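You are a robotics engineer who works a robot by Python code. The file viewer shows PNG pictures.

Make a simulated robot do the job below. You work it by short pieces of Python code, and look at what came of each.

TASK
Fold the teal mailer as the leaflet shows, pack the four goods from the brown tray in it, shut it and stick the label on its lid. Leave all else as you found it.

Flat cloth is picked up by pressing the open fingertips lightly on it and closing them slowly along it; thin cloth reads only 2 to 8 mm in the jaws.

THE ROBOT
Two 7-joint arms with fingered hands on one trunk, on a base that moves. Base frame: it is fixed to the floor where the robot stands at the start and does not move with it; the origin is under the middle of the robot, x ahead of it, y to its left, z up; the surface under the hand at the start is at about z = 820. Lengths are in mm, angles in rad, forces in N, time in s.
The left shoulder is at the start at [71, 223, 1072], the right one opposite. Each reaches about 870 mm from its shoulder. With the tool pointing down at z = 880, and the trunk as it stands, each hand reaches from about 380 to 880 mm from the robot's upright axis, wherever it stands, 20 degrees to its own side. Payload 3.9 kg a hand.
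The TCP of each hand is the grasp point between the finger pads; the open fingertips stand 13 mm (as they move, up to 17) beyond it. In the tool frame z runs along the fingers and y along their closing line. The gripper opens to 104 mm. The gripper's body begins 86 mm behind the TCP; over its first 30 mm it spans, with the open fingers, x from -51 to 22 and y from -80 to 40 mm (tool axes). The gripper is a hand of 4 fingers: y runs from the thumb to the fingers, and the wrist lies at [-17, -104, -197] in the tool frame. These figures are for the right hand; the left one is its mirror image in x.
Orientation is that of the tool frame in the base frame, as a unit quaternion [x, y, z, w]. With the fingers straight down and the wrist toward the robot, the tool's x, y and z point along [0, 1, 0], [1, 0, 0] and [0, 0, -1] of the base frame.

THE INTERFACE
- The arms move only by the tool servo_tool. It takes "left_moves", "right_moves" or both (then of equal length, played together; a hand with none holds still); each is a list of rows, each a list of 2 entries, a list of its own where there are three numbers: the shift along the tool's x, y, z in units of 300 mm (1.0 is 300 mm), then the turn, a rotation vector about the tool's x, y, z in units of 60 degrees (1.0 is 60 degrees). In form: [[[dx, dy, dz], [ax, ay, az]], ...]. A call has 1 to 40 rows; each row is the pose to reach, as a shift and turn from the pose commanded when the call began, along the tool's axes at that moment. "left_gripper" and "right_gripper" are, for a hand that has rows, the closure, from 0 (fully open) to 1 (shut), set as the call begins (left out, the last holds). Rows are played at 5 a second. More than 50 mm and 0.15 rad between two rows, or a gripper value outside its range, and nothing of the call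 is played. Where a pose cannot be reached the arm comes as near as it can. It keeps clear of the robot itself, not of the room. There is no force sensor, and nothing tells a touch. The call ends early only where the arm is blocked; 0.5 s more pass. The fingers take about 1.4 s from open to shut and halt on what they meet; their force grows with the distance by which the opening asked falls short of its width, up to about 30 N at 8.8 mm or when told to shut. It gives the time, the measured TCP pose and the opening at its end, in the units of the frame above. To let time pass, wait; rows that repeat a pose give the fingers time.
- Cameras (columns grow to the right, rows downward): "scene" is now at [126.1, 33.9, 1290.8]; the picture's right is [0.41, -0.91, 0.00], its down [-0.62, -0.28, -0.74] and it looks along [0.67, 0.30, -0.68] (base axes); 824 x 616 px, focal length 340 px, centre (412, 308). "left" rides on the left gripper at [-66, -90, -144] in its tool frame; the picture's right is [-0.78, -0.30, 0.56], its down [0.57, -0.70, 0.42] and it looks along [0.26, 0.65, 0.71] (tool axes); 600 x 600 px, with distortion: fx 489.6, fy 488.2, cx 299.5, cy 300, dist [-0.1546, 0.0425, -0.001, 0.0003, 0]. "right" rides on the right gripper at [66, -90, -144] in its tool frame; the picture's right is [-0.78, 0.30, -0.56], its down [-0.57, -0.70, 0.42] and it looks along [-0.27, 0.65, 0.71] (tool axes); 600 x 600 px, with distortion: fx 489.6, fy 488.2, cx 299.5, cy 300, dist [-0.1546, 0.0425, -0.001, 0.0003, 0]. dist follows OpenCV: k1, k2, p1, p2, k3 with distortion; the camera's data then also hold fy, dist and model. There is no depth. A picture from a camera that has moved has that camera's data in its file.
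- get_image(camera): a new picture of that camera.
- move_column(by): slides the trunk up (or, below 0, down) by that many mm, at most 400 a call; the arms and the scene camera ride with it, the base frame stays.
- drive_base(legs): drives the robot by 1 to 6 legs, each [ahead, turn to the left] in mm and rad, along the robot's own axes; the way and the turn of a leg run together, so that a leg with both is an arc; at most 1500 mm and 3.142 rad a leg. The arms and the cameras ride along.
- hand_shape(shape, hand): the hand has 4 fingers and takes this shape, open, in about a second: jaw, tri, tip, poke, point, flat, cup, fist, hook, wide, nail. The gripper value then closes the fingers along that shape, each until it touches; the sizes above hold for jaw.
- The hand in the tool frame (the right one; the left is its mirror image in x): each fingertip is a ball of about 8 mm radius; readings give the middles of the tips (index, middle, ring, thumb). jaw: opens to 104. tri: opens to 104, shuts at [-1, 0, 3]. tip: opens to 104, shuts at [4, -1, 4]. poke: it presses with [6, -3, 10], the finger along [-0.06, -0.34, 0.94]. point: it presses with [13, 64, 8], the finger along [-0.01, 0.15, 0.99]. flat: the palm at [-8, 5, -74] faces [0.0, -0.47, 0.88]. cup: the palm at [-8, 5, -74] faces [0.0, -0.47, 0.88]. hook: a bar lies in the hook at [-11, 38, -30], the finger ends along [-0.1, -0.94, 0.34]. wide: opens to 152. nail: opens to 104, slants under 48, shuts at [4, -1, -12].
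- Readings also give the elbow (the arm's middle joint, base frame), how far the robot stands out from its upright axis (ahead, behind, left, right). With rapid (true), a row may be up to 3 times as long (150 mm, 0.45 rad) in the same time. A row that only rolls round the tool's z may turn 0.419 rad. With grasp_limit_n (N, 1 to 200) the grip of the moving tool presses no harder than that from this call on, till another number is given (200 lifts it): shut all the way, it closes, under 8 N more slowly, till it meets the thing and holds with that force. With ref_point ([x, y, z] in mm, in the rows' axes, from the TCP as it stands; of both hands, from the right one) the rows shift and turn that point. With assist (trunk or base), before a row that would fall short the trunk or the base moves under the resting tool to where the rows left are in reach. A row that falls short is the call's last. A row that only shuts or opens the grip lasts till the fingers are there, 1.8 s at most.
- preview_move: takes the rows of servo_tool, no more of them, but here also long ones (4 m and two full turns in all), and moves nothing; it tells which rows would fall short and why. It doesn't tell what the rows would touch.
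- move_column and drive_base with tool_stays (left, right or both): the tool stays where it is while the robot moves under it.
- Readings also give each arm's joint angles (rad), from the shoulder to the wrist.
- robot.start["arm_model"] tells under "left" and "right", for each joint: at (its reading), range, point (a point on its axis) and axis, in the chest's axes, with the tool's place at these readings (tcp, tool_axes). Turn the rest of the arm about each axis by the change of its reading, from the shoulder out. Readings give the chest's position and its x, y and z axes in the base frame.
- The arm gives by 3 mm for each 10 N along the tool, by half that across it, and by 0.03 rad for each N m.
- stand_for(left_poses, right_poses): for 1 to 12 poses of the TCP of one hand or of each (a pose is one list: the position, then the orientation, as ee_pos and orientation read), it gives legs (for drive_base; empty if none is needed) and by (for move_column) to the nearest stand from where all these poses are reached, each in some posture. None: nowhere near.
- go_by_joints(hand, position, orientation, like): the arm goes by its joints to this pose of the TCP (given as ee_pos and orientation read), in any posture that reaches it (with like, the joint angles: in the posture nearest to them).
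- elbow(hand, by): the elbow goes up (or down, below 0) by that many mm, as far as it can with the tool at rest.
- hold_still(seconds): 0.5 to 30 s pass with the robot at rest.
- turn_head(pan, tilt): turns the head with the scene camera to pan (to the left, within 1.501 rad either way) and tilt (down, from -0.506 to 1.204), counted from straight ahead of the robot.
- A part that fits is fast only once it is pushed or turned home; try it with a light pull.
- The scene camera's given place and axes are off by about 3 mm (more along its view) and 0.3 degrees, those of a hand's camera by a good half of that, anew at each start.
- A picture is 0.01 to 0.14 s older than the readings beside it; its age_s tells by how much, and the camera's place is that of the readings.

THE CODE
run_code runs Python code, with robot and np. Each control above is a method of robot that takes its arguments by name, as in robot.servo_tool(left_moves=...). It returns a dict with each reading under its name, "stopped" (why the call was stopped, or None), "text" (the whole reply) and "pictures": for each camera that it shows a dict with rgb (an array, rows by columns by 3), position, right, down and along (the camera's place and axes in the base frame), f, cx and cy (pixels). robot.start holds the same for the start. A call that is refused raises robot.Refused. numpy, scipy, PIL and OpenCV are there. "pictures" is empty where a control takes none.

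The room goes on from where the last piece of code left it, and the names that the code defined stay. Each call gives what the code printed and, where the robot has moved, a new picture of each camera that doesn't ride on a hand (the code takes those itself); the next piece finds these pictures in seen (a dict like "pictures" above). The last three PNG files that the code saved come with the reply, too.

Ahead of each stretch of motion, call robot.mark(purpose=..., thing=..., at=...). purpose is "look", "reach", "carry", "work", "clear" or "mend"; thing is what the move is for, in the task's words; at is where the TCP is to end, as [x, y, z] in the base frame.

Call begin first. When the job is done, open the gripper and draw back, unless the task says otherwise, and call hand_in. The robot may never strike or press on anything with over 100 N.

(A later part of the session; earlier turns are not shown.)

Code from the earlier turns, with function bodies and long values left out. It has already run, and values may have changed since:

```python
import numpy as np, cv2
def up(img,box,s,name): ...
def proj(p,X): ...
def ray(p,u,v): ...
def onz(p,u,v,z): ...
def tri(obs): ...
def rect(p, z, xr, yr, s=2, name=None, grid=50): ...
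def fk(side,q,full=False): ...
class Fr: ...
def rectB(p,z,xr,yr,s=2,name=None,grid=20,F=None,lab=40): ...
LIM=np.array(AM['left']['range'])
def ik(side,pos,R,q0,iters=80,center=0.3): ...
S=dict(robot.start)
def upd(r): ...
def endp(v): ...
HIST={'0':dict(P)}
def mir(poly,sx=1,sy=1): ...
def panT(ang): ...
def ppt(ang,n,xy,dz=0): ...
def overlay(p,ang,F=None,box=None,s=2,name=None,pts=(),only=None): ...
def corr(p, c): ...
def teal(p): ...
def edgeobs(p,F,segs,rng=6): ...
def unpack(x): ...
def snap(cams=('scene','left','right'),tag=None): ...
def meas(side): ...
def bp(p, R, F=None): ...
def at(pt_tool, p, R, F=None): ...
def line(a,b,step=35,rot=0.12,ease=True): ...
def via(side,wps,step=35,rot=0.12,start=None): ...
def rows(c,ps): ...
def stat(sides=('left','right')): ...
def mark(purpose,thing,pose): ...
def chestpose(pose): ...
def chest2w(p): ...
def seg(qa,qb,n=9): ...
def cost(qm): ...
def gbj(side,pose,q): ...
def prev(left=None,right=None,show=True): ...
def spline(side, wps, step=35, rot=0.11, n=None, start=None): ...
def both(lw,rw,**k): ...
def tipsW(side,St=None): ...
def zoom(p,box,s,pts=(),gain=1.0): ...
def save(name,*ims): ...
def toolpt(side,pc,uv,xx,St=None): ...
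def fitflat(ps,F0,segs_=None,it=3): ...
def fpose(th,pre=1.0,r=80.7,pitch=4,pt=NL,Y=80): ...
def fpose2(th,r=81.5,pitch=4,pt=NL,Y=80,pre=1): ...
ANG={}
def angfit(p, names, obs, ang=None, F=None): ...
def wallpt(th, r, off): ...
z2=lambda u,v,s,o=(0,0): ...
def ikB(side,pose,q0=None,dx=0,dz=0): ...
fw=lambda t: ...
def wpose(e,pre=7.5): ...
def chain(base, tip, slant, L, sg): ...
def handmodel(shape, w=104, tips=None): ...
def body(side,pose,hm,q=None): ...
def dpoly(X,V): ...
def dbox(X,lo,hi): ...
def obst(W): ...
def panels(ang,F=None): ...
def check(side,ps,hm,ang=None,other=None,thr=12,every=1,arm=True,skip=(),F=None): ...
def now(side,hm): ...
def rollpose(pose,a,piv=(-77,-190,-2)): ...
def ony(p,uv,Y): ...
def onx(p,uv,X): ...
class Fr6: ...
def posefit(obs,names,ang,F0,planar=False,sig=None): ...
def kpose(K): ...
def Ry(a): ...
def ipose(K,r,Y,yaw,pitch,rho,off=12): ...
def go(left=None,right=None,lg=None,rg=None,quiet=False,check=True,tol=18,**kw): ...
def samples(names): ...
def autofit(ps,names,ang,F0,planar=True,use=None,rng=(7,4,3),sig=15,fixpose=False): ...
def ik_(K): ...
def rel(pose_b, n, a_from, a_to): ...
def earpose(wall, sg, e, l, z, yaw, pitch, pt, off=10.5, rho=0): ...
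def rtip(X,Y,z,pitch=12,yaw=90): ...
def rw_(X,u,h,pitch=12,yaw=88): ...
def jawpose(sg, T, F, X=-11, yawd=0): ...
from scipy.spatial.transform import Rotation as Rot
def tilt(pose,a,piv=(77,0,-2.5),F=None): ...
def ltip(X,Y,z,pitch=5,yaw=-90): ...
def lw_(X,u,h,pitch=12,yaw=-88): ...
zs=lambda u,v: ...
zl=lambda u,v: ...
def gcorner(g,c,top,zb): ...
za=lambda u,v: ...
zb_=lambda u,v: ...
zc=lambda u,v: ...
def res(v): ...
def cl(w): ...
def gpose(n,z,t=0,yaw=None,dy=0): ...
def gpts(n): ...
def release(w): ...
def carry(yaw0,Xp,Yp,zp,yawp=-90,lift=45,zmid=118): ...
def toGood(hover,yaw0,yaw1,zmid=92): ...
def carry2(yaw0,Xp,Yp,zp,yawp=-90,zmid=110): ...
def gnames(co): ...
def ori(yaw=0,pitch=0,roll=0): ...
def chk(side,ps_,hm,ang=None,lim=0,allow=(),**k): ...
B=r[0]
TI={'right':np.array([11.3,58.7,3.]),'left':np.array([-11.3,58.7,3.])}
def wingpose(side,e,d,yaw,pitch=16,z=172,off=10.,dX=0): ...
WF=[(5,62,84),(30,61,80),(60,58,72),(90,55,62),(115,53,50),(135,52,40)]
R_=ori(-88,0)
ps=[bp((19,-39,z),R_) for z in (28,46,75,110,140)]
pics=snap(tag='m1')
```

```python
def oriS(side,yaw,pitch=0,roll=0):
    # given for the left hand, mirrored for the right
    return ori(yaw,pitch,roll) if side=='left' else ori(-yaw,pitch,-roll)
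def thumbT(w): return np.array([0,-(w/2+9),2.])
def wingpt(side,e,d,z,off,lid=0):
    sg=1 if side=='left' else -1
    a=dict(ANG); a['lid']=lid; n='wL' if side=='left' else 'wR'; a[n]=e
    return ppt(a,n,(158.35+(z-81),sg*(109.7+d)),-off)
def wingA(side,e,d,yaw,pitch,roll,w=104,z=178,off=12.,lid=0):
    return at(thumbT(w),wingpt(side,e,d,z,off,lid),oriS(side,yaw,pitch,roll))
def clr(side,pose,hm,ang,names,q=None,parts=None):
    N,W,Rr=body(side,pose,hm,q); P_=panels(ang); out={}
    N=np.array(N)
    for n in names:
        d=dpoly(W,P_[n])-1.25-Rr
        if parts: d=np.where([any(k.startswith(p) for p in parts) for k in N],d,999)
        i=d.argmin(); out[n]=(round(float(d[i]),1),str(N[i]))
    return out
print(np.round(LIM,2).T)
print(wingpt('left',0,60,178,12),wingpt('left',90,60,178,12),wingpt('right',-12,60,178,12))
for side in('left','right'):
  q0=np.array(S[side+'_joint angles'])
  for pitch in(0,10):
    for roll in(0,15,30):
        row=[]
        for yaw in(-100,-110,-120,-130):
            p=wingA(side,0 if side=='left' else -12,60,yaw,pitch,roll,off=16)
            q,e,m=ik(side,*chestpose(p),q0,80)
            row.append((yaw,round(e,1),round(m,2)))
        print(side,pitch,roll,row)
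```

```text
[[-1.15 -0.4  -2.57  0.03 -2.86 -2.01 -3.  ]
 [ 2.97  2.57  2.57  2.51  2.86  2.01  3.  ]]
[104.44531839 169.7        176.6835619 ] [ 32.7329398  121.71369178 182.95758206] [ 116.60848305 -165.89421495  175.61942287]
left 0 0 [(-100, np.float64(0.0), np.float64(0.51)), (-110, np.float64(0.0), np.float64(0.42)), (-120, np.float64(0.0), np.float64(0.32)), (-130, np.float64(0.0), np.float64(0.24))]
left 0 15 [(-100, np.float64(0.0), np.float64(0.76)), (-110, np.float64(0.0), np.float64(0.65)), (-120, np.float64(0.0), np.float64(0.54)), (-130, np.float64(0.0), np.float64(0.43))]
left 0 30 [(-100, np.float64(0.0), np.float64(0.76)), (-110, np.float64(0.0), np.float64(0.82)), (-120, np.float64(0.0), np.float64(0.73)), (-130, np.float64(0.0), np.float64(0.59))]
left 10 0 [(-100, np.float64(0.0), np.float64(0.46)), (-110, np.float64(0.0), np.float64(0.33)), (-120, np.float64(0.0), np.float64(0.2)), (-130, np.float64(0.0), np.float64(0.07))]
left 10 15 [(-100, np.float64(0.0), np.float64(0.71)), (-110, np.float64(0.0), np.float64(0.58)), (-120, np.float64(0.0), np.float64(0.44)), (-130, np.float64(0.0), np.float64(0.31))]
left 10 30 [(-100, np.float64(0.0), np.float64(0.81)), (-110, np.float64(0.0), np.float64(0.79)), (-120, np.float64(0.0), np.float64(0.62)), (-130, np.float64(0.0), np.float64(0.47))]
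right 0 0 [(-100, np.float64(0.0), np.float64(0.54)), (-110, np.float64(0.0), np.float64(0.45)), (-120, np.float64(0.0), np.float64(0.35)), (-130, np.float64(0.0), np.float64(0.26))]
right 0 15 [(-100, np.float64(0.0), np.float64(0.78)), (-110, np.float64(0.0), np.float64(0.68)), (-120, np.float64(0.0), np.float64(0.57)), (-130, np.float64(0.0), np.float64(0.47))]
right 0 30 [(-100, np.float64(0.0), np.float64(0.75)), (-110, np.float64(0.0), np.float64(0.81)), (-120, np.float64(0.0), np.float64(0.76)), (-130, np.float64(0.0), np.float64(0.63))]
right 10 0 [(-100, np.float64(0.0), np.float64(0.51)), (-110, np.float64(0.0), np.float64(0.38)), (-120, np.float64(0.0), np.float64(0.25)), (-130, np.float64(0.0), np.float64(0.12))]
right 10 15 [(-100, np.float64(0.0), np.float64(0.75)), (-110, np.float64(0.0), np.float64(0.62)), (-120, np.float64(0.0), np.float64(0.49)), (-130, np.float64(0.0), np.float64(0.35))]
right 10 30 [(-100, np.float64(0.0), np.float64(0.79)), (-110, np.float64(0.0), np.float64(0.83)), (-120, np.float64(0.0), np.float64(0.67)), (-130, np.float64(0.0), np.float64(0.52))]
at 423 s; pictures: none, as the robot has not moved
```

```python
from scipy.optimize import brentq
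def solveA(side,shape,e,d,w,roll,pitch=0,z=178,gap=0.,yaw=None):
    hm=handmodel(shape,w); n='wL' if side=='left' else 'wR'; a=dict(ANG); a[n]=e
    off=11.
    for it in range(3):
        if yaw is None:
            y=-150.
            for y_ in np.arange(-150,-40,1.):
                c=clr(side,wingA(side,e,d,y_,pitch,roll,w,z,off),hm,a,['lid','tuck'],parts=('i','m','r','palm'))
                if min(v[0] for v in c.values())<gap: break
                y=y_
        else: y=yaw
        p=wingA(side,e,d,y,pitch,roll,w,z,off)
        c=clr(side,p,hm,a,[n],parts=('t',))[n]
        off-=c[0]
    p=wingA(side,e,d,y,pitch,roll,w,z,off)
    return y,round(off,1),clr(side,p,hm,a,['lid','tuck',n],parts=('i','m','r','palm','fl','cam')),clr(side,p,hm,a,[n,'lid','tuck'],parts=('t',)),np.round(B.l(p[0]))
for shape in('tri','jaw'):
  for roll in(12,22):
    print(shape,roll)
    for e,d,w in[(-12,60,104),(0,60,104),(20,60,104),(40,60,104),(60,58,104),(60,58,70),(80,56,60),(100,55,45),(115,55,40)]:
        print(' ',e,w,solveA('left',shape,e,d,w,roll))
```

```text
tri 12
  -12 104 (-150.0, 27.1, {'lid': (-2.8, 'r2'), 'tuck': (3.1, 'r2'), 'wL': (-3.0, 'r2')}, {'wL': (-0.1, 't1'), 'lid': (41.6, 't0'), 'tuck': (41.9, 't0')}, array([ 78., 133., 176.]))
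  0 104 (np.float64(-141.0), 27.0, {'lid': (0.5, 'r1'), 'tuck': (6.5, 'r2'), 'wL': (0.2, 'r2')}, {'wL': (-0.1, 't1'), 'lid': (44.3, 't0'), 'tuck': (45.5, 't0')}, array([ 72., 132., 177.]))
  20 104 (np.float64(-121.0), 26.7, {'lid': (0.5, 'r1'), 'tuck': (6.1, 'r2'), 'wL': (0.3, 'r2')}, {'wL': (-0.0, 't1'), 'lid': (46.7, 't0'), 'tuck': (47.7, 't0')}, array([ 65., 123., 179.]))
  40 104 (np.float64(-101.0), 26.0, {'lid': (-0.1, 'r1'), 'tuck': (4.9, 'r2'), 'wL': (0.8, 'r2')}, {'wL': (-0.0, 't1'), 'lid': (48.8, 't0'), 'tuck': (49.1, 't0')}, array([ 62., 113., 181.]))
  60 104 (np.float64(-86.0), 25.2, {'lid': (1.2, 'r0'), 'tuck': (2.4, 'r0'), 'wL': (5.7, 'r2')}, {'wL': (0.0, 't1'), 'lid': (50.1, 't0'), 'tuck': (50.6, 't0')}, array([ 59., 100., 183.]))
  60 70 (np.float64(-82.0), 19.7, {'lid': (0.3, 'r0'), 'tuck': (1.4, 'r0'), 'wL': (-6.0, 'r1')}, {'wL': (-0.0, 't1'), 'lid': (51.8, 't2'), 'tuck': (57.4, 't0')}, array([ 58., 112., 183.]))
  80 60 (np.float64(-70.0), 17.6, {'lid': (0.1, 'r0'), 'tuck': (0.9, 'r0'), 'wL': (-2.7, 'r1')}, {'wL': (0.0, 't1'), 'lid': (49.5, 't2'), 'tuck': (60.2, 't1')}, array([ 54., 100., 184.]))
  100 45 (np.float64(-61.0), 14.3, {'lid': (0.1, 'r0'), 'tuck': (0.7, 'r0'), 'wL': (0.2, 'r1')}, {'wL': (-0.0, 't1'), 'lid': (47.8, 't2'), 'tuck': (59.2, 't1')}, array([ 51.,  86., 185.]))
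  115 40 (np.float64(-62.0), 11.8, {'lid': (0.2, 'r0'), 'tuck': (0.9, 'r0'), 'wL': (8.4, 'r1')}, {'wL': (0.0, 't1'), 'lid': (45.8, 't2'), 'tuck': (57.5, 't1')}, array([ 51.,  71., 184.]))
tri 22
  -12 104 (np.float64(-150.0), 30.8, {'lid': (-1.5, 'r1'), 'tuck': (7.8, 'r2'), 'wL': (-1.9, 'r1')}, {'wL': (-0.1, 't1'), 'lid': (49.7, 't0'), 'tuck': (53.7, 't0')}, array([ 82., 132., 176.]))
  0 104 (np.float64(-138.0), 30.8, {'lid': (-1.1, 'r1'), 'tuck': (7.8, 'r2'), 'wL': (-1.7, 'r1')}, {'wL': (-0.1, 't1'), 'lid': (51.1, 't0'), 'tuck': (55.1, 't0')}, array([ 77., 129., 177.]))
  20 104 (np.float64(-117.0), 30.6, {'lid': (-1.6, 'r1'), 'tuck': (6.8, 'r2'), 'wL': (-2.6, 'r1')}, {'wL': (-0.2, 't1'), 'lid': (52.5, 't1'), 'tuck': (56.4, 't0')}, array([ 72., 123., 179.]))
  40 104 (np.float64(-97.0), 29.9, {'lid': (-0.8, 'r1'), 'tuck': (4.5, 'r1'), 'wL': (-2.5, 'r1')}, {'wL': (-0.2, 't1'), 'lid': (53.3, 't1'), 'tuck': (57.5, 't0')}, array([ 69., 114., 181.]))
  60 104 (np.float64(-81.0), 29.0, {'lid': (0.1, 'r0'), 'tuck': (0.3, 'r0'), 'wL': (1.4, 'r1')}, {'wL': (-0.1, 't1'), 'lid': (52.8, 't1'), 'tuck': (57.9, 't0')}, array([ 66., 103., 183.]))
  60 70 (np.float64(-76.0), 22.6, {'lid': (-0.0, 'r0'), 'tuck': (0.1, 'r0'), 'wL': (-8.4, 'r1')}, {'wL': (-0.0, 't1'), 'lid': (52.8, 't2'), 'tuck': (64.1, 't1')}, array([ 64., 115., 183.]))
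  80 60 (np.float64(-63.0), 20.4, {'lid': (0.7, 'r0'), 'tuck': (0.7, 'r0'), 'wL': (-5.3, 'r1')}, {'wL': (0.0, 't1'), 'lid': (50.4, 't2'), 'tuck': (63.1, 't1')}, array([ 58., 104., 184.]))
  100 45 (np.float64(-50.0), 17.2, {'lid': (0.1, 'r0'), 'tuck': (0.1, 'r0'), 'wL': (-3.7, 'r1')}, {'wL': (-0.0, 't1'), 'lid': (48.6, 't2'), 'tuck': (62.5, 't1')}, array([ 55.,  92., 185.]))
  115 40 (np.float64(-50.0), 13.9, {'lid': (0.3, 'r0'), 'tuck': (0.3, 'r0'), 'wL': (3.6, 'r1')}, {'wL': (-0.0, 't1'), 'lid': (46.7, 't2'), 'tuck': (61.3, 't1')}, array([ 55.,  76., 184.]))
jaw 12
  -12 104 (np.float64(-141.0), 27.2, {'lid': (23.2, 'r0'), 'tuck': (-0.1, 'palm'), 'wL': (34.2, 'r0')}, {'wL': (-0.1, 't1'), 'lid': (37.8, 't0'), 'tuck': (36.0, 't0')}, array([ 84., 125., 176.]))
  0 104 (np.float64(-129.0), 27.2, {'lid': (14.6, 'r1'), 'tuck': (0.5, 'palm'), 'wL': (34.2, 'r0')}, {'wL': (-0.0, 't1'), 'lid': (39.3, 't0'), 'tuck': (37.6, 't0')}, array([ 81., 123., 177.]))
  20 104 (np.float64(-111.0), 26.9, {'lid': (-0.2, 'r2'), 'tuck': (3.1, 'palm'), 'wL': (35.2, 'r0')}, {'wL': (-0.0, 't1'), 'lid': (42.5, 't0'), 'tuck': (41.1, 't0')}, array([ 75., 118., 179.]))
  40 104 (np.float64(-101.0), 26.0, {'lid': (1.4, 'r2'), 'tuck': (9.5, 'r0'), 'wL': (41.8, 'r0')}, {'wL': (-0.0, 't1'), 'lid': (48.8, 't0'), 'tuck': (49.1, 't0')}, array([ 62., 113., 181.]))
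  60 104 (np.float64(-92.0), 24.8, {'lid': (1.2, 'r2'), 'tuck': (10.4, 'r0'), 'wL': (52.5, 'r0')}, {'wL': (-0.0, 't1'), 'lid': (51.2, 't1'), 'tuck': (53.9, 't0')}, array([ 52.,  99., 183.]))
  60 70 (np.float64(-90.0), 19.4, {'lid': (1.2, 'r2'), 'tuck': (9.7, 'r0'), 'wL': (32.2, 'r1')}, {'wL': (0.0, 't1'), 'lid': (51.7, 't2'), 'tuck': (60.6, 't0')}, array([ 52., 112., 183.]))
  80 60 (np.float64(-80.0), 16.9, {'lid': (0.5, 'r2'), 'tuck': (6.6, 'r0'), 'wL': (35.7, 'r1')}, {'wL': (-0.0, 't1'), 'lid': (49.3, 't2'), 'tuck': (60.8, 't1')}, array([ 47.,  98., 184.]))
  100 45 (np.float64(-72.0), 13.4, {'lid': (0.7, 'r2'), 'tuck': (3.5, 'r0'), 'wL': (34.5, 'r1')}, {'wL': (0.0, 't1'), 'lid': (47.6, 't2'), 'tuck': (59.4, 't1')}, array([ 46.,  83., 185.]))
  115 40 (np.float64(-72.0), 11.5, {'lid': (0.7, 'r2'), 'tuck': (3.0, 'r0'), 'wL': (34.5, 'i1')}, {'wL': (0.0, 't2'), 'lid': (45.7, 't2'), 'tuck': (57.2, 't1')}, array([ 47.,  69., 184.]))
jaw 22
  -12 104 (np.float64(-129.0), 32.1, {'lid': (0.7, 'r2'), 'tuck': (-0.5, 'palm'), 'wL': (31.1, 'r0')}, {'wL': (-0.5, 't1'), 'lid': (37.4, 't0'), 'tuck': (38.0, 't0')}, array([ 97., 115., 176.]))
  0 104 (np.float64(-122.0), 31.9, {'lid': (-1.5, 'r2'), 'tuck': (5.5, 'palm'), 'wL': (31.5, 'r0')}, {'wL': (-0.1, 't1'), 'lid': (42.0, 't0'), 'tuck': (43.6, 't0')}, array([ 91., 118., 177.]))
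  20 104 (np.float64(-111.0), 31.1, {'lid': (-1.7, 'r2'), 'tuck': (10.6, 'r0'), 'wL': (35.0, 'r0')}, {'wL': (-0.2, 't1'), 'lid': (49.4, 't0'), 'tuck': (52.4, 't0')}, array([ 79., 120., 179.]))
  40 104 (np.float64(-100.0), 29.6, {'lid': (-1.0, 'r2'), 'tuck': (11.9, 'r1'), 'wL': (42.6, 'r0')}, {'wL': (-0.2, 't1'), 'lid': (53.8, 't1'), 'tuck': (59.2, 't0')}, array([ 65., 115., 181.]))
  60 104 (np.float64(-91.0), 27.6, {'lid': (0.2, 'r2'), 'tuck': (13.2, 'r1'), 'wL': (54.6, 'r0')}, {'wL': (-0.2, 't1'), 'lid': (54.2, 't2'), 'tuck': (61.9, 't1')}, array([ 54., 102., 183.]))
  60 70 (np.float64(-89.0), 21.4, {'lid': (1.2, 'r2'), 'tuck': (13.9, 'r1'), 'wL': (31.1, 'r1')}, {'wL': (0.0, 't1'), 'lid': (52.4, 't2'), 'tuck': (65.7, 't1')}, array([ 53., 113., 183.]))
  80 60 (np.float64(-78.0), 18.5, {'lid': (0.2, 'r2'), 'tuck': (11.4, 'r1'), 'wL': (34.0, 'r2')}, {'wL': (-0.0, 't1'), 'lid': (49.8, 't2'), 'tuck': (64.4, 't1')}, array([ 48.,  99., 184.]))
  100 45 (np.float64(-69.0), 14.4, {'lid': (0.7, 'r2'), 'tuck': (7.9, 'r0'), 'wL': (32.4, 'r1')}, {'wL': (-0.0, 't1'), 'lid': (47.8, 't2'), 'tuck': (63.3, 't1')}, array([ 47.,  85., 185.]))
  115 40 (np.float64(-68.0), 11.5, {'lid': (-0.0, 'r2'), 'tuck': (6.2, 'r0'), 'wL': (35.6, 'i1')}, {'wL': (0.0, 't2'), 'lid': (45.7, 't2'), 'tuck': (61.4, 't1')}, array([ 48.,  70., 184.]))
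at 423 s; pictures: none, as the robot has not moved
```

```python
def solveA2(side,e,d,w,roll,z,gap=0.,tg=0.,pitch=0,y0=-150):
    hm=handmodel('jaw',w); n='wL' if side=='left' else 'wR'; a=dict(ANG); a[n]=e
    off=15.
    for it in range(3):
        y=y0
        for y_ in np.arange(y0,-40,1.):
            c=clr(side,wingA(side,e,d,y_,pitch,roll,w,z,off),hm,a,['lid'],parts=('i','m','r'))
            if c['lid'][0]<gap: break
            y=y_
        p=wingA(side,e,d,y,pitch,roll,w,z,off)
        off-=clr(side,p,hm,a,[n],parts=('t',))[n][0]-tg
    p=wingA(side,e,d,y,pitch,roll,w,z,off)
    print(side,e,w,'yaw',y,'off',round(off,1),clr(side,p,hm,a,['lid','tuck',n],parts=('i','m','r','palm','fl','cam')),clr(side,p,hm,a,[n,'tuck'],parts=('t',)),np.round(B.l(p[0])))
    return p
WA={}
for side,e0 in(('left',0),('right',-12)):
    WA[side]=[solveA2(side,e0,56,104,22,187,gap=4,tg=5)]+[solveA2(side,e,d,w,r,z,y0=-130) for e,d,w,r,z in[(20,57,104,20,186),(42,57,104,17,184),(62,57,104,14,182),(90,56,50,12,180),(120,55,36,12,179)]]
```

```text
left 0 104 yaw -126.0 off 33.4 {'lid': (5.2, 'r2'), 'tuck': (7.4, 'palm'), 'wL': (38.3, 'r0')} {'wL': (4.9, 't1'), 'tuck': (42.5, 't0')} [ 90. 117. 186.]
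left 20 104 yaw -111.0 off 25.4 {'lid': (2.1, 'r2'), 'tuck': (10.1, 'r1'), 'wL': (43.7, 'r0')} {'wL': (-0.0, 't1'), 'tuck': (48.8, 't0')} [ 75. 115. 187.]
left 42 104 yaw -100.0 off 24.4 {'lid': (1.7, 'r2'), 'tuck': (10.5, 'r1'), 'wL': (49.4, 'r0')} {'wL': (0.0, 't1'), 'tuck': (53.1, 't0')} [ 62. 108. 187.]
left 62 104 yaw -91.0 off 23.1 {'lid': (1.1, 'r2'), 'tuck': (10.3, 'r1'), 'wL': (57.5, 'r0')} {'wL': (-0.0, 't1'), 'tuck': (55.4, 't1')} [ 52.  96. 187.]
left 90 50 yaw -74.0 off 15.0 {'lid': (0.4, 'r2'), 'tuck': (3.9, 'r0'), 'wL': (32.1, 'r1')} {'wL': (0.0, 't1'), 'tuck': (59.9, 't1')} [ 46.  92. 187.]
left 120 36 yaw -71.0 off 11.5 {'lid': (0.1, 'r2'), 'tuck': (1.6, 'r0'), 'wL': (29.7, 'i1')} {'wL': (-0.0, 't2'), 'tuck': (55.9, 't1')} [ 48.  67. 185.]
right -12 104 yaw -131.0 off 33.9 {'lid': (3.8, 'r2'), 'tuck': (-0.4, 'palm'), 'wR': (36.9, 'm0')} {'wR': (4.9, 't1'), 'tuck': (35.2, 't0')} [  97. -112.  185.]
right 20 104 yaw -111.0 off 25.4 {'lid': (2.1, 'r2'), 'tuck': (10.1, 'r1'), 'wR': (43.7, 'r0')} {'wR': (-0.0, 't1'), 'tuck': (48.8, 't0')} [  75. -115.  187.]
right 42 104 yaw -100.0 off 24.4 {'lid': (1.7, 'r2'), 'tuck': (10.5, 'r1'), 'wR': (49.4, 'r0')} {'wR': (0.0, 't1'), 'tuck': (53.1, 't0')} [  62. -108.  187.]
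right 62 104 yaw -91.0 off 23.1 {'lid': (1.1, 'r2'), 'tuck': (10.3, 'r1'), 'wR': (57.5, 'r0')} {'wR': (-0.0, 't1'), 'tuck': (55.4, 't1')} [ 52. -96. 187.]
right 90 50 yaw -74.0 off 15.0 {'lid': (0.4, 'r2'), 'tuck': (3.9, 'r0'), 'wR': (32.1, 'r1')} {'wR': (0.0, 't1'), 'tuck': (59.9, 't1')} [ 46. -92. 187.]
right 120 36 yaw -71.0 off 11.5 {'lid': (0.1, 'r2'), 'tuck': (1.6, 'r0'), 'wR': (29.7, 'i1')} {'wR': (0.0, 't2'), 'tuck': (55.9, 't1')} [ 48. -67. 185.]
at 423 s; pictures: none, as the robot has not moved
```

```python
def sh(pose,d): return (pose[0]+B.R@np.array(d,float),pose[1])
WA['right'][0]=solveA2('right',-12,63,104,24,187,gap=4,tg=5)
WA['left'][0]=solveA2('left',0,61,104,22,187,gap=4,tg=5)
HJ104=handmodel('jaw',104)
wl=[bp((18,55,200),oriS('left',-100,0,10)),sh(WA['left'][0],(-22,10,50)),sh(WA['left'][0],(-3,6,36)),WA['left'][0]]
wr=[bp((25,-215,205),oriS('right',-108,3,12)),sh(WA['right'][0],(-22,-22,50)),sh(WA['right'][0],(-3,-8,38)),WA['right'][0]]
pl=spline('left',wl); pr=spline('right',wr); n=max(len(pl),len(pr))
pl=spline('left',wl,n=n); pr=spline('right',wr,n=n)
oth=lambda k: body('right',pr[min(k,len(pr)-1)],HJ104)
check('left',pl,HJ104,ang=ANG,other=oth,thr=20)
check('right',pr,HJ104,ang=ANG,thr=20)
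prev(pl,pr)
```

```text
right -12 104 yaw -131.0 off 32.9 {'lid': (3.8, 'r2'), 'tuck': (5.4, 'palm'), 'wR': (33.0, 'r0')} {'wR': (4.7, 't1'), 'tuck': (44.4, 't0')} [  98. -119.  185.]
left 0 104 yaw -125.0 off 31.9 {'lid': (4.7, 'r2'), 'tuck': (9.4, 'palm'), 'wL': (35.6, 'r0')} {'wL': (4.8, 't1'), 'tuck': (46.9, 't0')} [ 89. 121. 186.]
left jm 0.55 {'lid': (5, 'r2', 9), 'tuck': (9, 'r2', 8), 'wL': (5, 't1', 9)}
right jm 0.47 {'lid': (4, 'r2', 9), 'tuck': (5, 'palm', 9), 'wR': (5, 't1', 9)}
every row is in reach
at 423 s; pictures: scene
```

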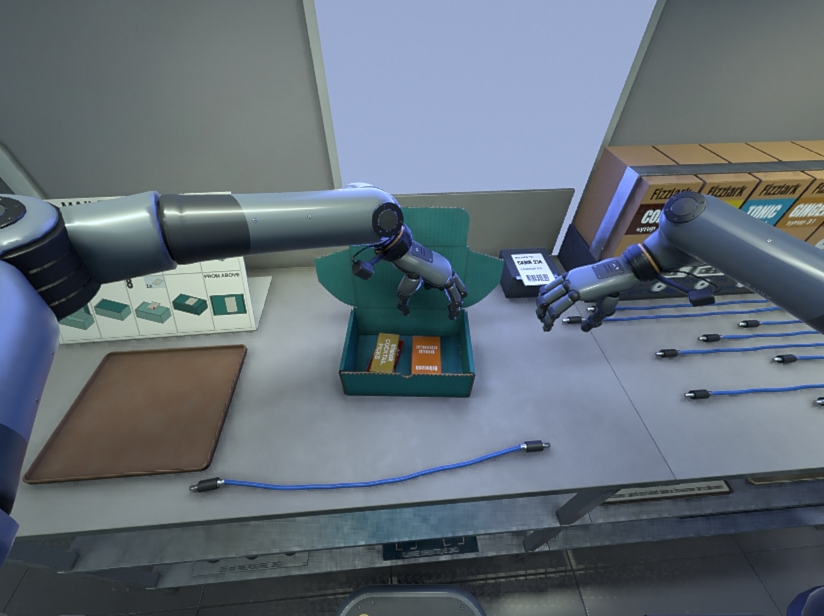

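```python
mark('reach','lid wings of the mailer',pl[-1])
upd(robot.hand_shape(shape='jaw',hand='left'))
go(pl,pr,lg=0,rg=0)
pics=snap(tag='m2')
save('a.png',overlay(pics['scene'],ANG,B,(230,190,610,460),3))
save('b.png',pics['left']['rgb'],pics['right']['rgb'])
```

```text
l tcp [ 87.  121.1 186.3] err [-2.4 -0.1  0.5] rot [-0.2  0.  -0.1] w 103.4 q [ 1.32  0.97 -1.13  1.35  2.23 -1.31 -1.78]
   tips [[-12.4, 57.7, 2.7], [11.4, 58.8, 4.7], [35.1, 58.9, 0.8], [0.0, -60.2, 0.7]] 
   inB [[45.3, 79.9, 179.3], [63.3, 65.9, 186.4], [80.1, 54.0, 198.9], [121.8, 170.2, 185.4]]
r tcp [  97.7 -119.8  185.5] err [-0.  -0.8  0.9] rot [-0.1  0.1  0.1] w 95.9 q [ 1.11  0.84 -0.77  1.35  1.97 -1.47 -1.74]
   tips [[11.9, 59.3, 2.5], [-11.6, 60.8, 4.4], [-34.6, 59.3, -0.5], [0.3, -60.2, 1.5]] 
   inB [[51.3, -81.5, 178.3], [67.1, -65.8, 186.1], [82.4, -54.4, 199.8], [137.5, -164.9, 184.0]]
at 429 s; pictures: scene, a.png, b.png
```

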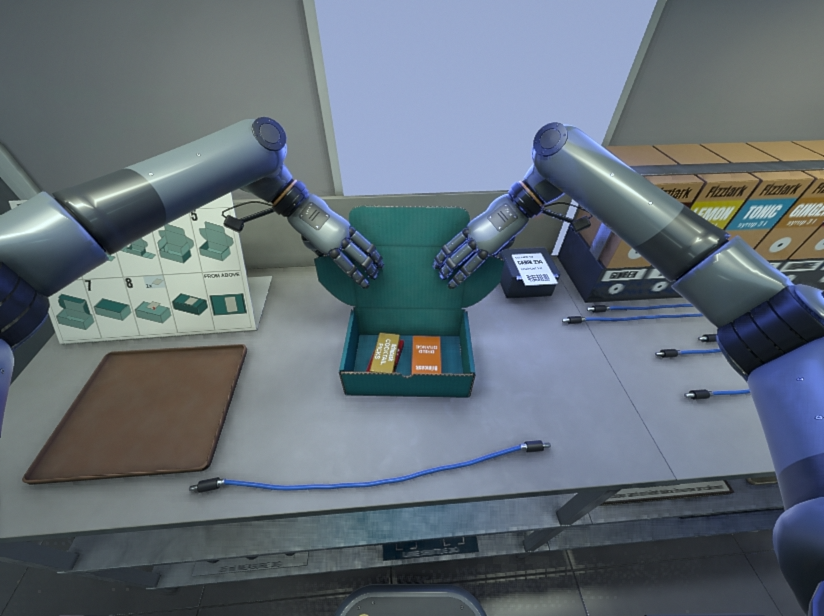

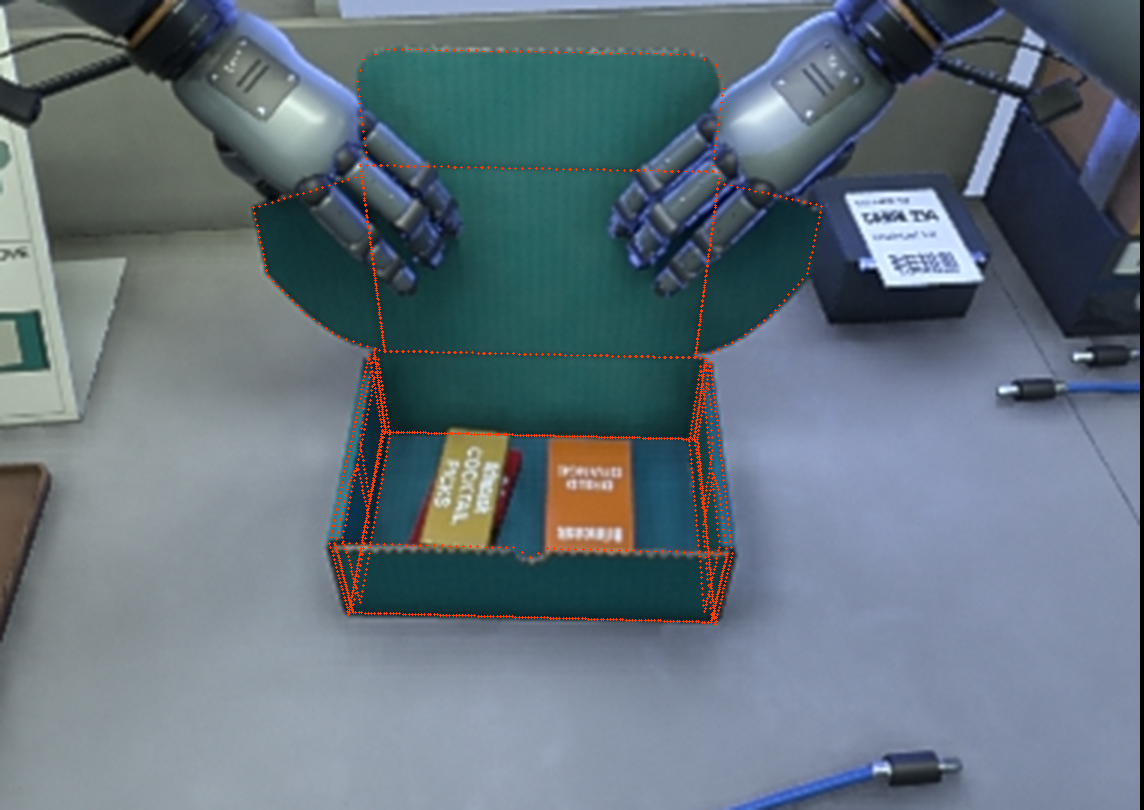

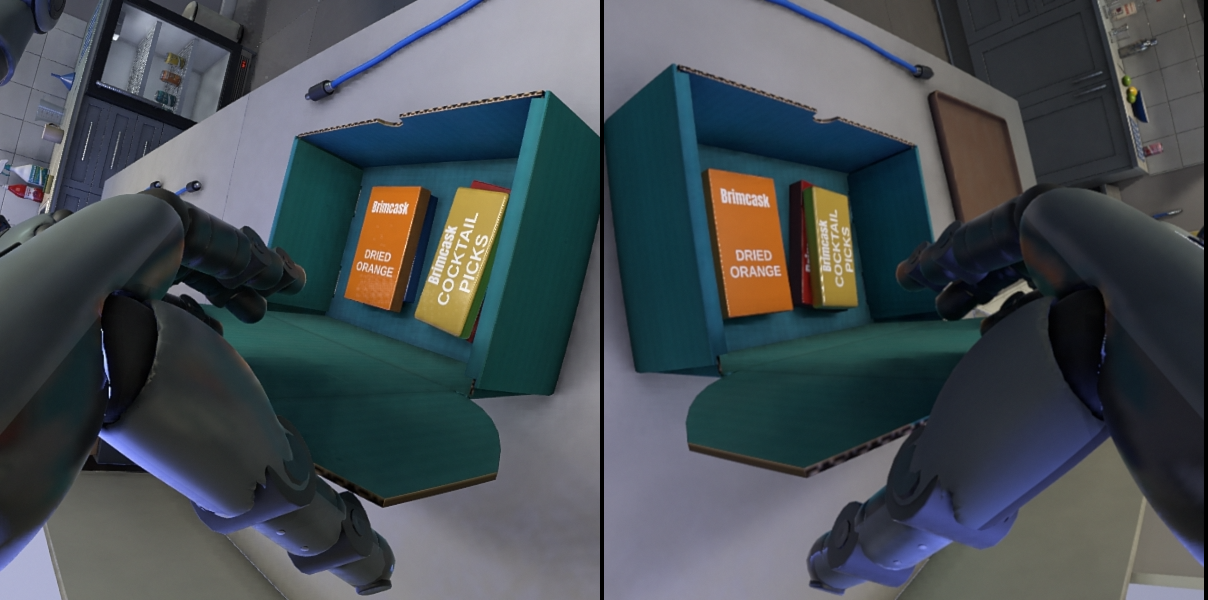

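```python
wl=[sh(p,(4,0,0)) for p in WA['left'][1:4]]; wr=[sh(p,(3,0,0)) for p in WA['right'][1:4]]
pl=spline('left',wl,n=9); pr=spline('right',wr,n=9)
oth=lambda k: body('right',pr[min(k,len(pr)-1)],HJ104)
chk('left',pl,HJ104,other=oth,allow=('wL','lid'),thr=60,skip=('table',))
mark('work','fold the lid wings',pl[-1])
go(pl,pr)
pics=snap(tag='m3')
a=dict(ANG,wL=62,wR=62)
save('a.png',overlay(pics['scene'],a,B,(230,190,610,460),3))
save('b.png',overlay(pics['left'],a,B,(0,0,600,600),1),overlay(pics['right'],a,B,(0,0,600,600),1))
```

```text
left jm 0.69 {'lid': (-3, 'r2', 8), 'tuck': (6, 'r1', 3), 'wL': (-10, 't2', 3), 'other': (55, 'r2', 8)} rows 9
l tcp [ 53.9  95.6 188.7] err [-2.  -0.3  1.6] rot [ 0.   0.1 -0.2] w 103.4 q [ 1.41  1.17 -1.32  1.79  2.01 -0.86 -0.93]
   tips [[-12.4, 57.7, 2.7], [11.4, 58.8, 4.7], [35.3, 60.3, 1.7], [0.5, -60.8, 1.4]] 
   inB [[41.3, 38.1, 183.0], [64.9, 36.5, 186.8], [87.3, 34.5, 195.5], [56.0, 156.3, 187.5]]
r tcp [ 53.8 -96.3 189.8] err [-1.1 -0.4  2.7] rot [-0.  -0.   0.5] w 92.2 q [ 1.04  1.05 -0.88  1.85  1.67 -1.06 -0.74]
   tips [[11.9, 59.3, 2.5], [-11.6, 60.8, 4.4], [-34.8, 58.3, 1.9], [1.4, -55.5, 0.8]] 
   inB [[41.4, -37.3, 184.4], [64.6, -35.2, 188.3], [86.6, -37.1, 196.3], [54.1, -151.8, 188.7]]
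at 433 s; pictures: scene, a.png, b.png
```

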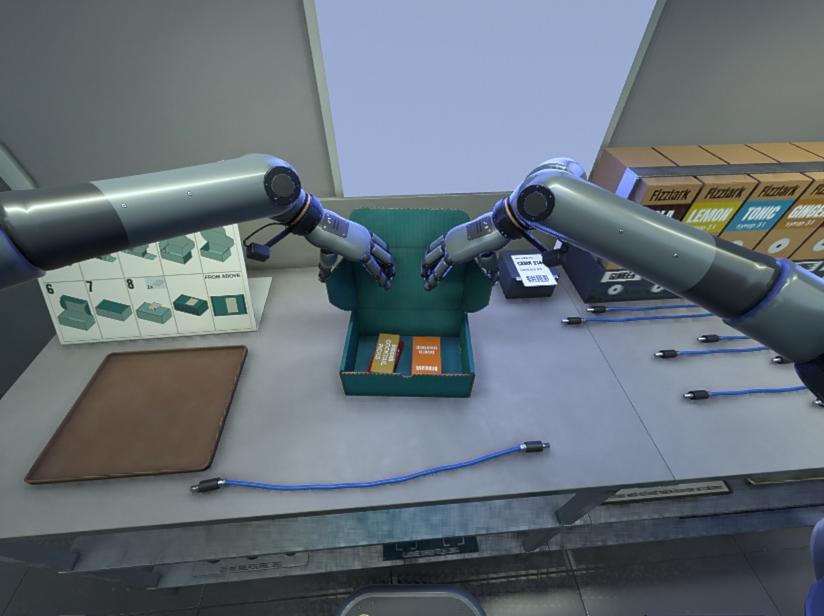

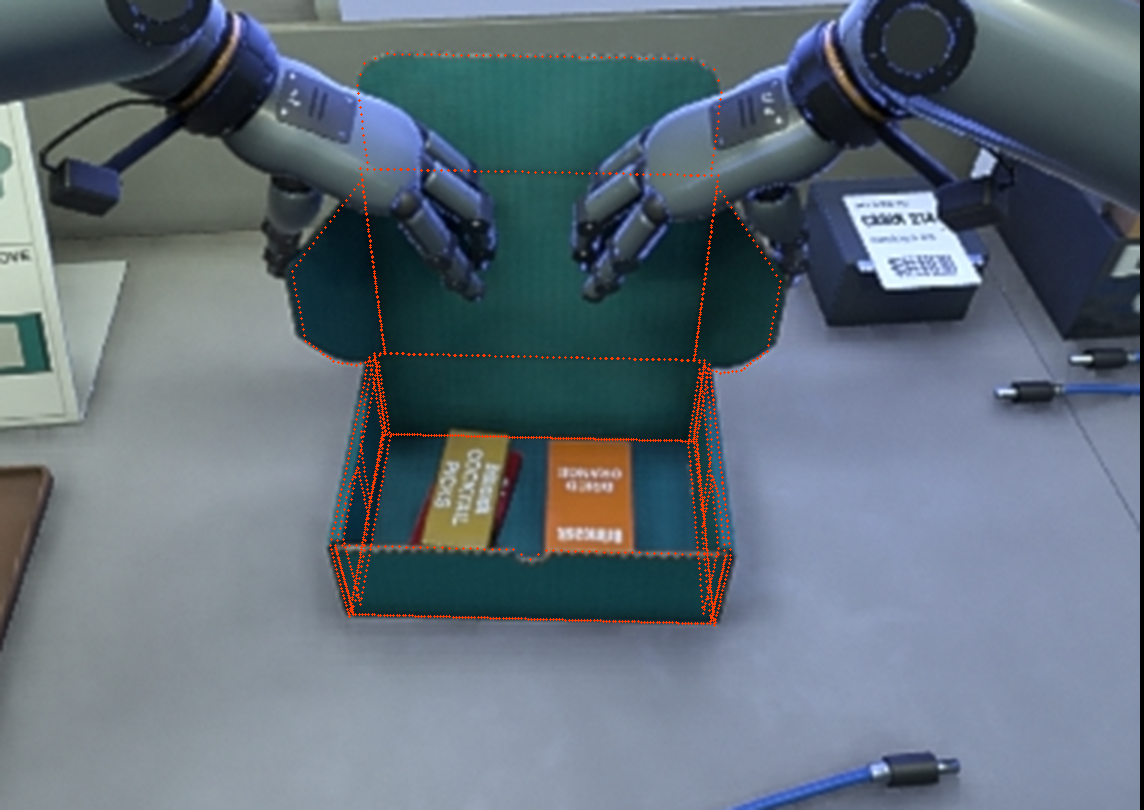

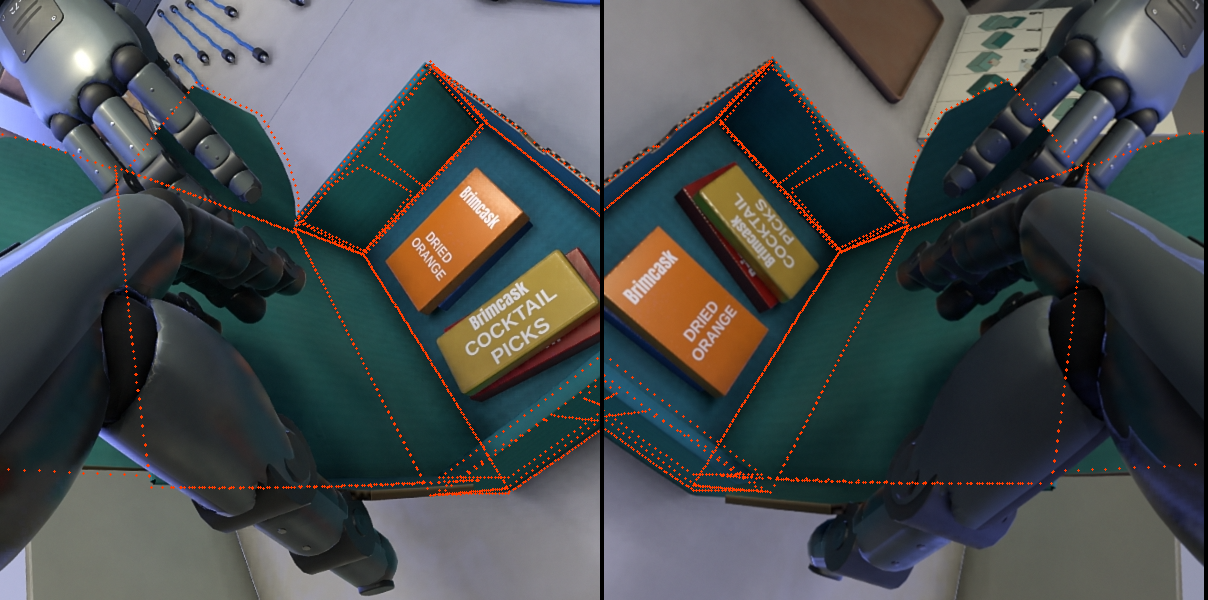

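```python
wl=[sh(p,(4,0,-1)) for p in WA['left'][4:6]]; wr=[sh(p,(3,0,-1)) for p in WA['right'][4:6]]
pl=spline('left',wl,n=9); pr=spline('right',wr,n=9)
HJ36=handmodel('jaw',36)
oth=lambda k: body('right',pr[min(k,len(pr)-1)],HJ36)
chk('left',pl,HJ36,ang=dict(ANG,wL=120,wR=120),other=oth,allow=('wL','lid','tuck'),thr=60,skip=('table',))
mark('work','fold the lid wings',pl[-1])
go(pl,pr,lg=cl(36),rg=cl(36))
pics=snap(tag='m4')
a=dict(ANG,wL=118,wR=118)
save('a.png',overlay(pics['scene'],a,B,(230,190,610,460),3))
save('b.png',overlay(pics['left'],a,B,(0,0,600,600),1),overlay(pics['right'],a,B,(0,0,600,600),1))
```

```text
left jm 0.58 {'lid': (-4, 'r2', 8), 'tuck': (-2, 'r0', 8), 'wL': (-2, 't2', 8), 'other': (24, 'i0', 8)} rows 9
l tcp [ 50.1  66.4 186.8] err [-1.7 -0.1  2.4] rot [ 0.1  0.3 -0.1] w 42.2 q [ 1.52  1.17 -1.5   1.95  1.64 -0.68 -0.24]
   tips [[-8.7, 25.1, 3.8], [10.9, 26.2, 3.9], [32.2, 25.8, 0.5], [0.8, -35.7, 2.4]] 
   inB [[50.9, 40.2, 181.2], [69.4, 45.4, 185.1], [88.4, 52.3, 192.7], [39.7, 100.6, 184.7]]
r tcp [ 51.9 -68.8 186.1] err [ 1.1 -2.3  1.7] rot [ 0.1  0.1 -0.1] w 42.0 q [ 1.08  1.04 -0.98  1.96  1.33 -0.99 -0.14]
   tips [[9.3, 25.7, 4.5], [-10.3, 26.5, 4.2], [-32.5, 26.6, -0.1], [-0.9, -35.4, 3.3]] 
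   inB [[52.6, -41.8, 179.8], [70.9, -47.3, 184.1], [90.6, -54.0, 192.9], [41.8, -102.8, 183.0]]
at 437 s; pictures: scene, a.png, b.png
```

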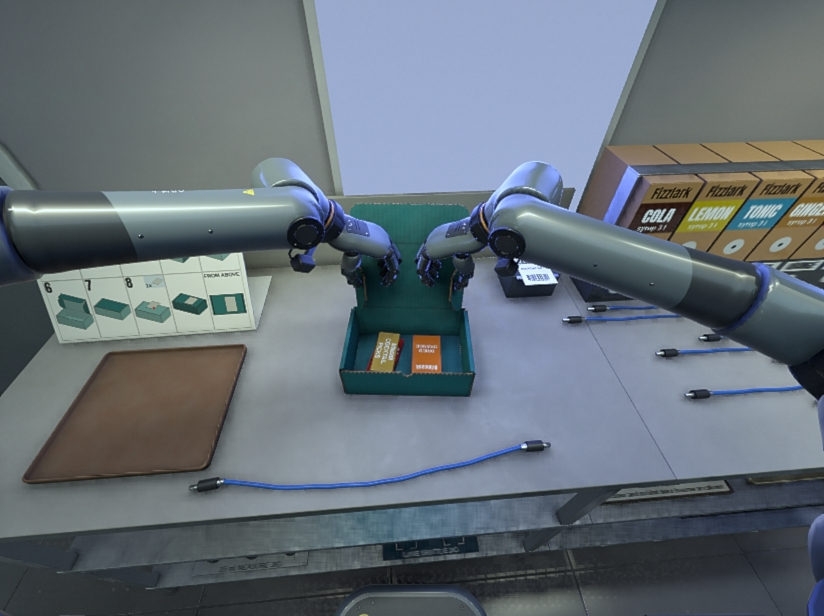

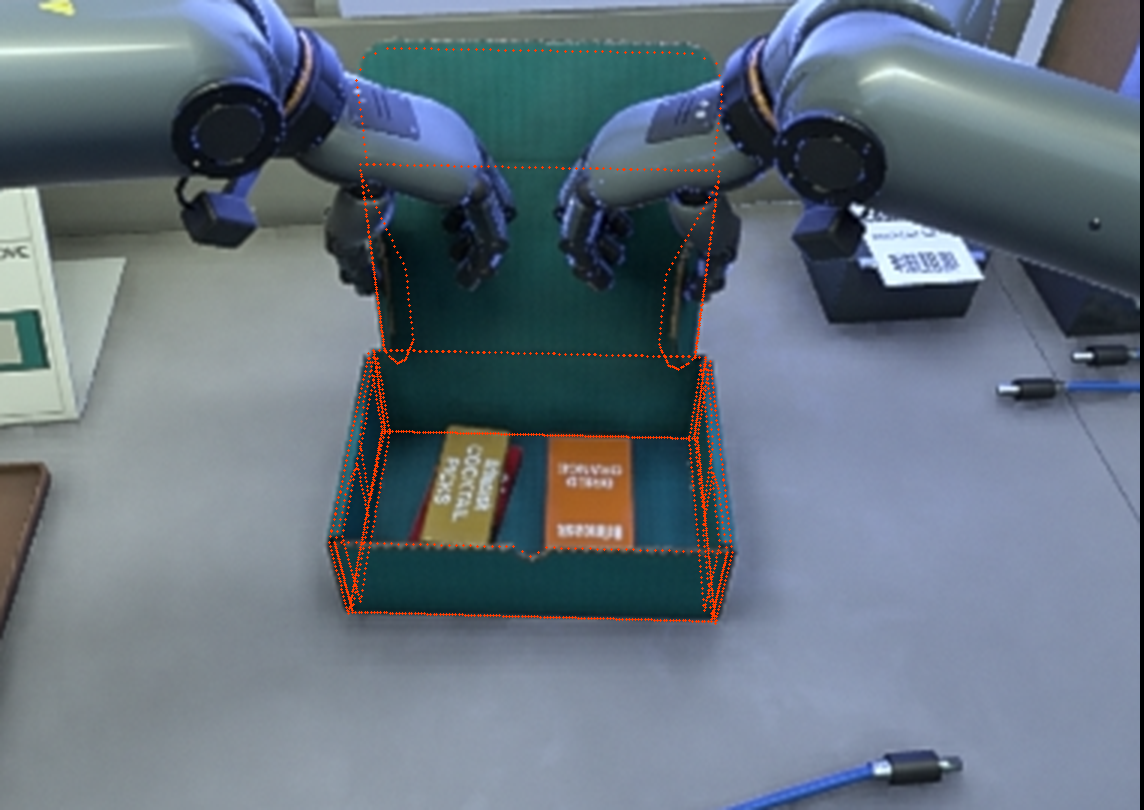

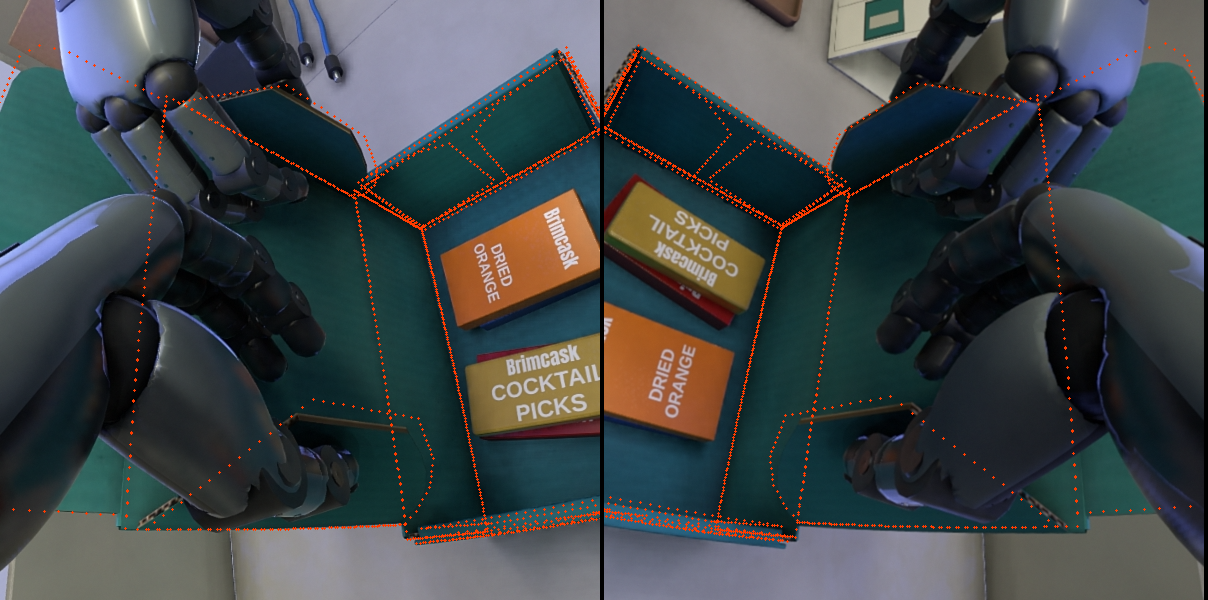

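```python
a=dict(ANG,wL=109,wR=110,lid=-3)
F_,a2=autofit([pics['left'],pics['right'],pics['scene']],['wL','wR','lid','tuck'],a,B,planar=True)
print(a2,B.l(F_.o),np.degrees(F_.h-B.h))
save('b.png',overlay(pics['left'],a2,F_,(0,0,600,600),1.3),overlay(pics['right'],a2,F_,(0,0,600,600),1.3))
```

```text
pose [ 2.5 -1.2  0.2] {'wL': (116.2, 33), 'wR': (120.2, 37), 'lid': (-2.2, 50), 'tuck': (2.7, 49)} n [141, 112, 262] med 0.42
{'F': 90.0, 'wL': 116.2, 'wR': 120.2, 'eKL': 90.0, 'eKR': 90.0, 'K': 85.0, 'lid': -2.2, 'eFL': 90.0, 'eFR': 90.0, 'sR': 90.0, 'pR': 90.0, 'iR': 90.0, 'sL': 90.0, 'pL': 90.0, 'iL': 90.0, 'tuck': 2.7} [ 2.47604405 -1.22265652  0.        ] 0.24461198434886525
at 437 s; pictures: b.png
```

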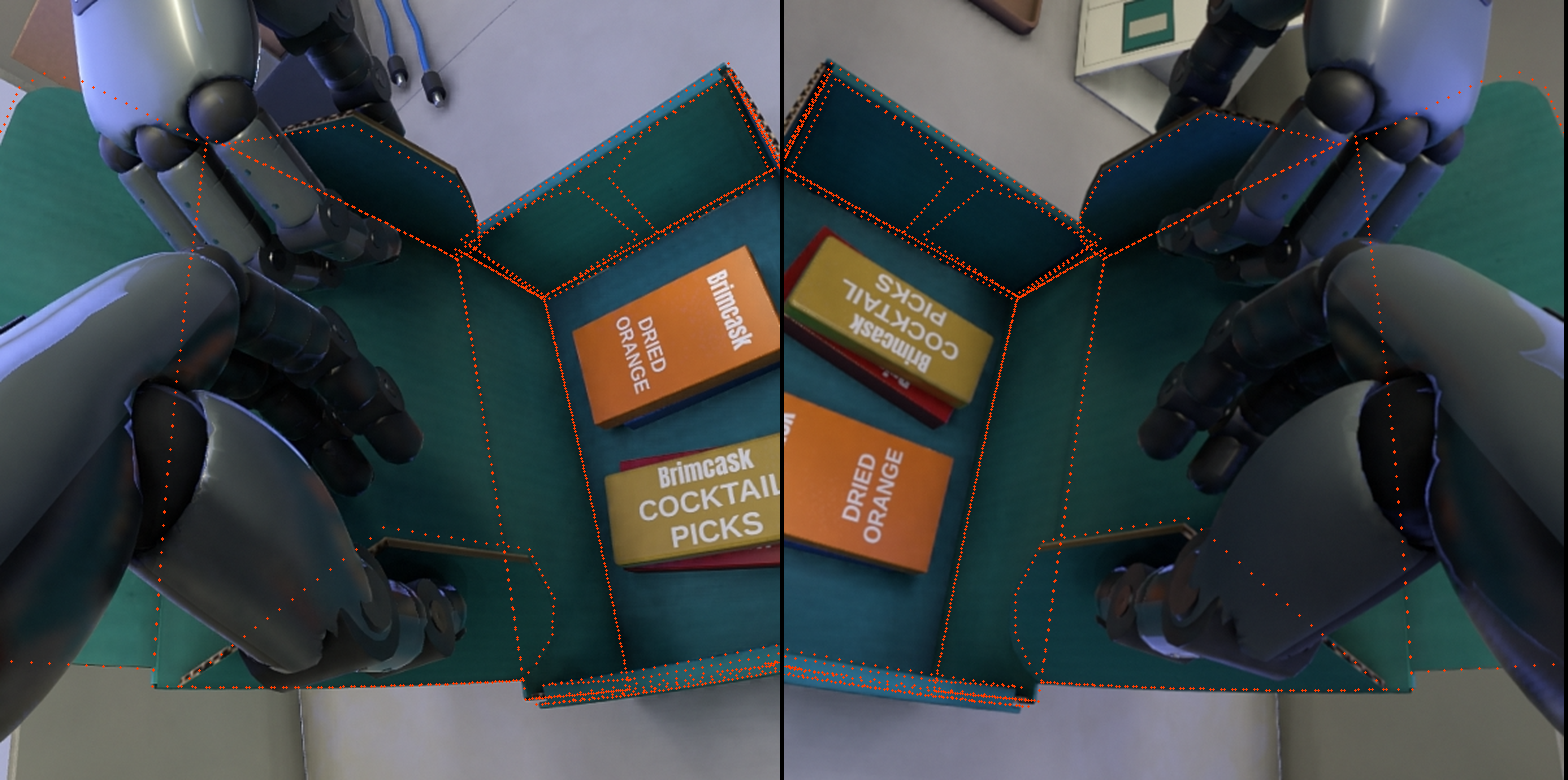

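```python
B=F_; 
ANG.update(wL=77,wR=78,lid=0,tuck=0)
def Ry(a): return Rot.from_euler('y',a,degrees=True).as_matrix()
def tuckpose(side,th,lag,phi,Y=0,d=60,lid=0):
    a=dict(ANG,tuck=th,lid=lid); pt=ppt(a,'tuck',(308.26+d,Y),-1.25)
    tot=th+lid-5-lag
    return at(np.array([0,0,3.]),pt,Ry(-tot)@ori(0,0,phi if side=='right' else -phi))
q0=np.array(S['right_joint angles'])
for phi in(0,20,40,60,80):
    q=q0.copy(); row=[]
    for th,lag in[(0,-5),(25,0),(50,5),(75,10),(90,14),(100,17)]:
        p=tuckpose('right',th,lag,phi,Y=-10 if phi<30 else -70)
        q,e,m=ik('right',*chestpose(p),q,80)
        _,_,pts,_=fk('right',q,True)
        row.append((th,round(float(e),1),round(float(m),2)))
    print(phi,row,np.round(q,2),'elbow',np.round(B.l(chest2w(pts[3]))),'wrist',np.round(B.l(chest2w(pts[5]))))
```

```text
0 [(0, 0.0, 0.63), (25, 0.0, 0.49), (50, 0.0, 0.47), (75, 0.0, 0.57), (90, 0.0, 0.68), (100, 0.0, 0.77)] [ 0.35  0.43 -0.92  1.74 -1.53 -1.08  1.8 ] elbow [-343. -326.  130.] wrist [-180.  -27.  166.]
20 [(0, 0.0, 0.69), (25, 0.0, 0.42), (50, 0.0, 0.37), (75, 0.0, 0.49), (90, 0.0, 0.62), (100, 0.0, 0.71)] [ 0.4   0.69 -0.93  1.8  -1.56 -0.85  2.24] elbow [-333. -391.  169.] wrist [-162.  -94.  162.]
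40 [(0, 0.0, 0.58), (25, 0.0, 0.37), (50, 0.0, 0.33), (75, 0.0, 0.48), (90, 0.0, 0.57), (100, 0.0, 0.61)] [-0.04  0.29 -0.4   1.91 -0.13  0.32  0.58] elbow [-451. -310.   97.] wrist [-123. -211.  154.]
60 [(0, 0.0, 0.58), (25, 0.0, 0.43), (50, 0.0, 0.44), (75, 0.0, 0.58), (90, 0.0, 0.69), (100, 0.0, 0.77)] [ 0.18  0.63 -0.55  1.75  0.16  0.62  0.76] elbow [-387. -391.  145.] wrist [ -68. -251.  142.]
80 [(0, 0.0, 0.61), (25, 0.0, 0.55), (50, 0.0, 0.59), (75, 0.0, 0.64), (90, 0.0, 0.59), (100, 0.0, 0.57)] [ 0.28  0.17  0.15  1.55  2.25 -1.19 -1.24] elbow [-353. -283.  114.] wrist [  -2. -270.  128.]
at 437 s; pictures: none, as the robot has not moved
```

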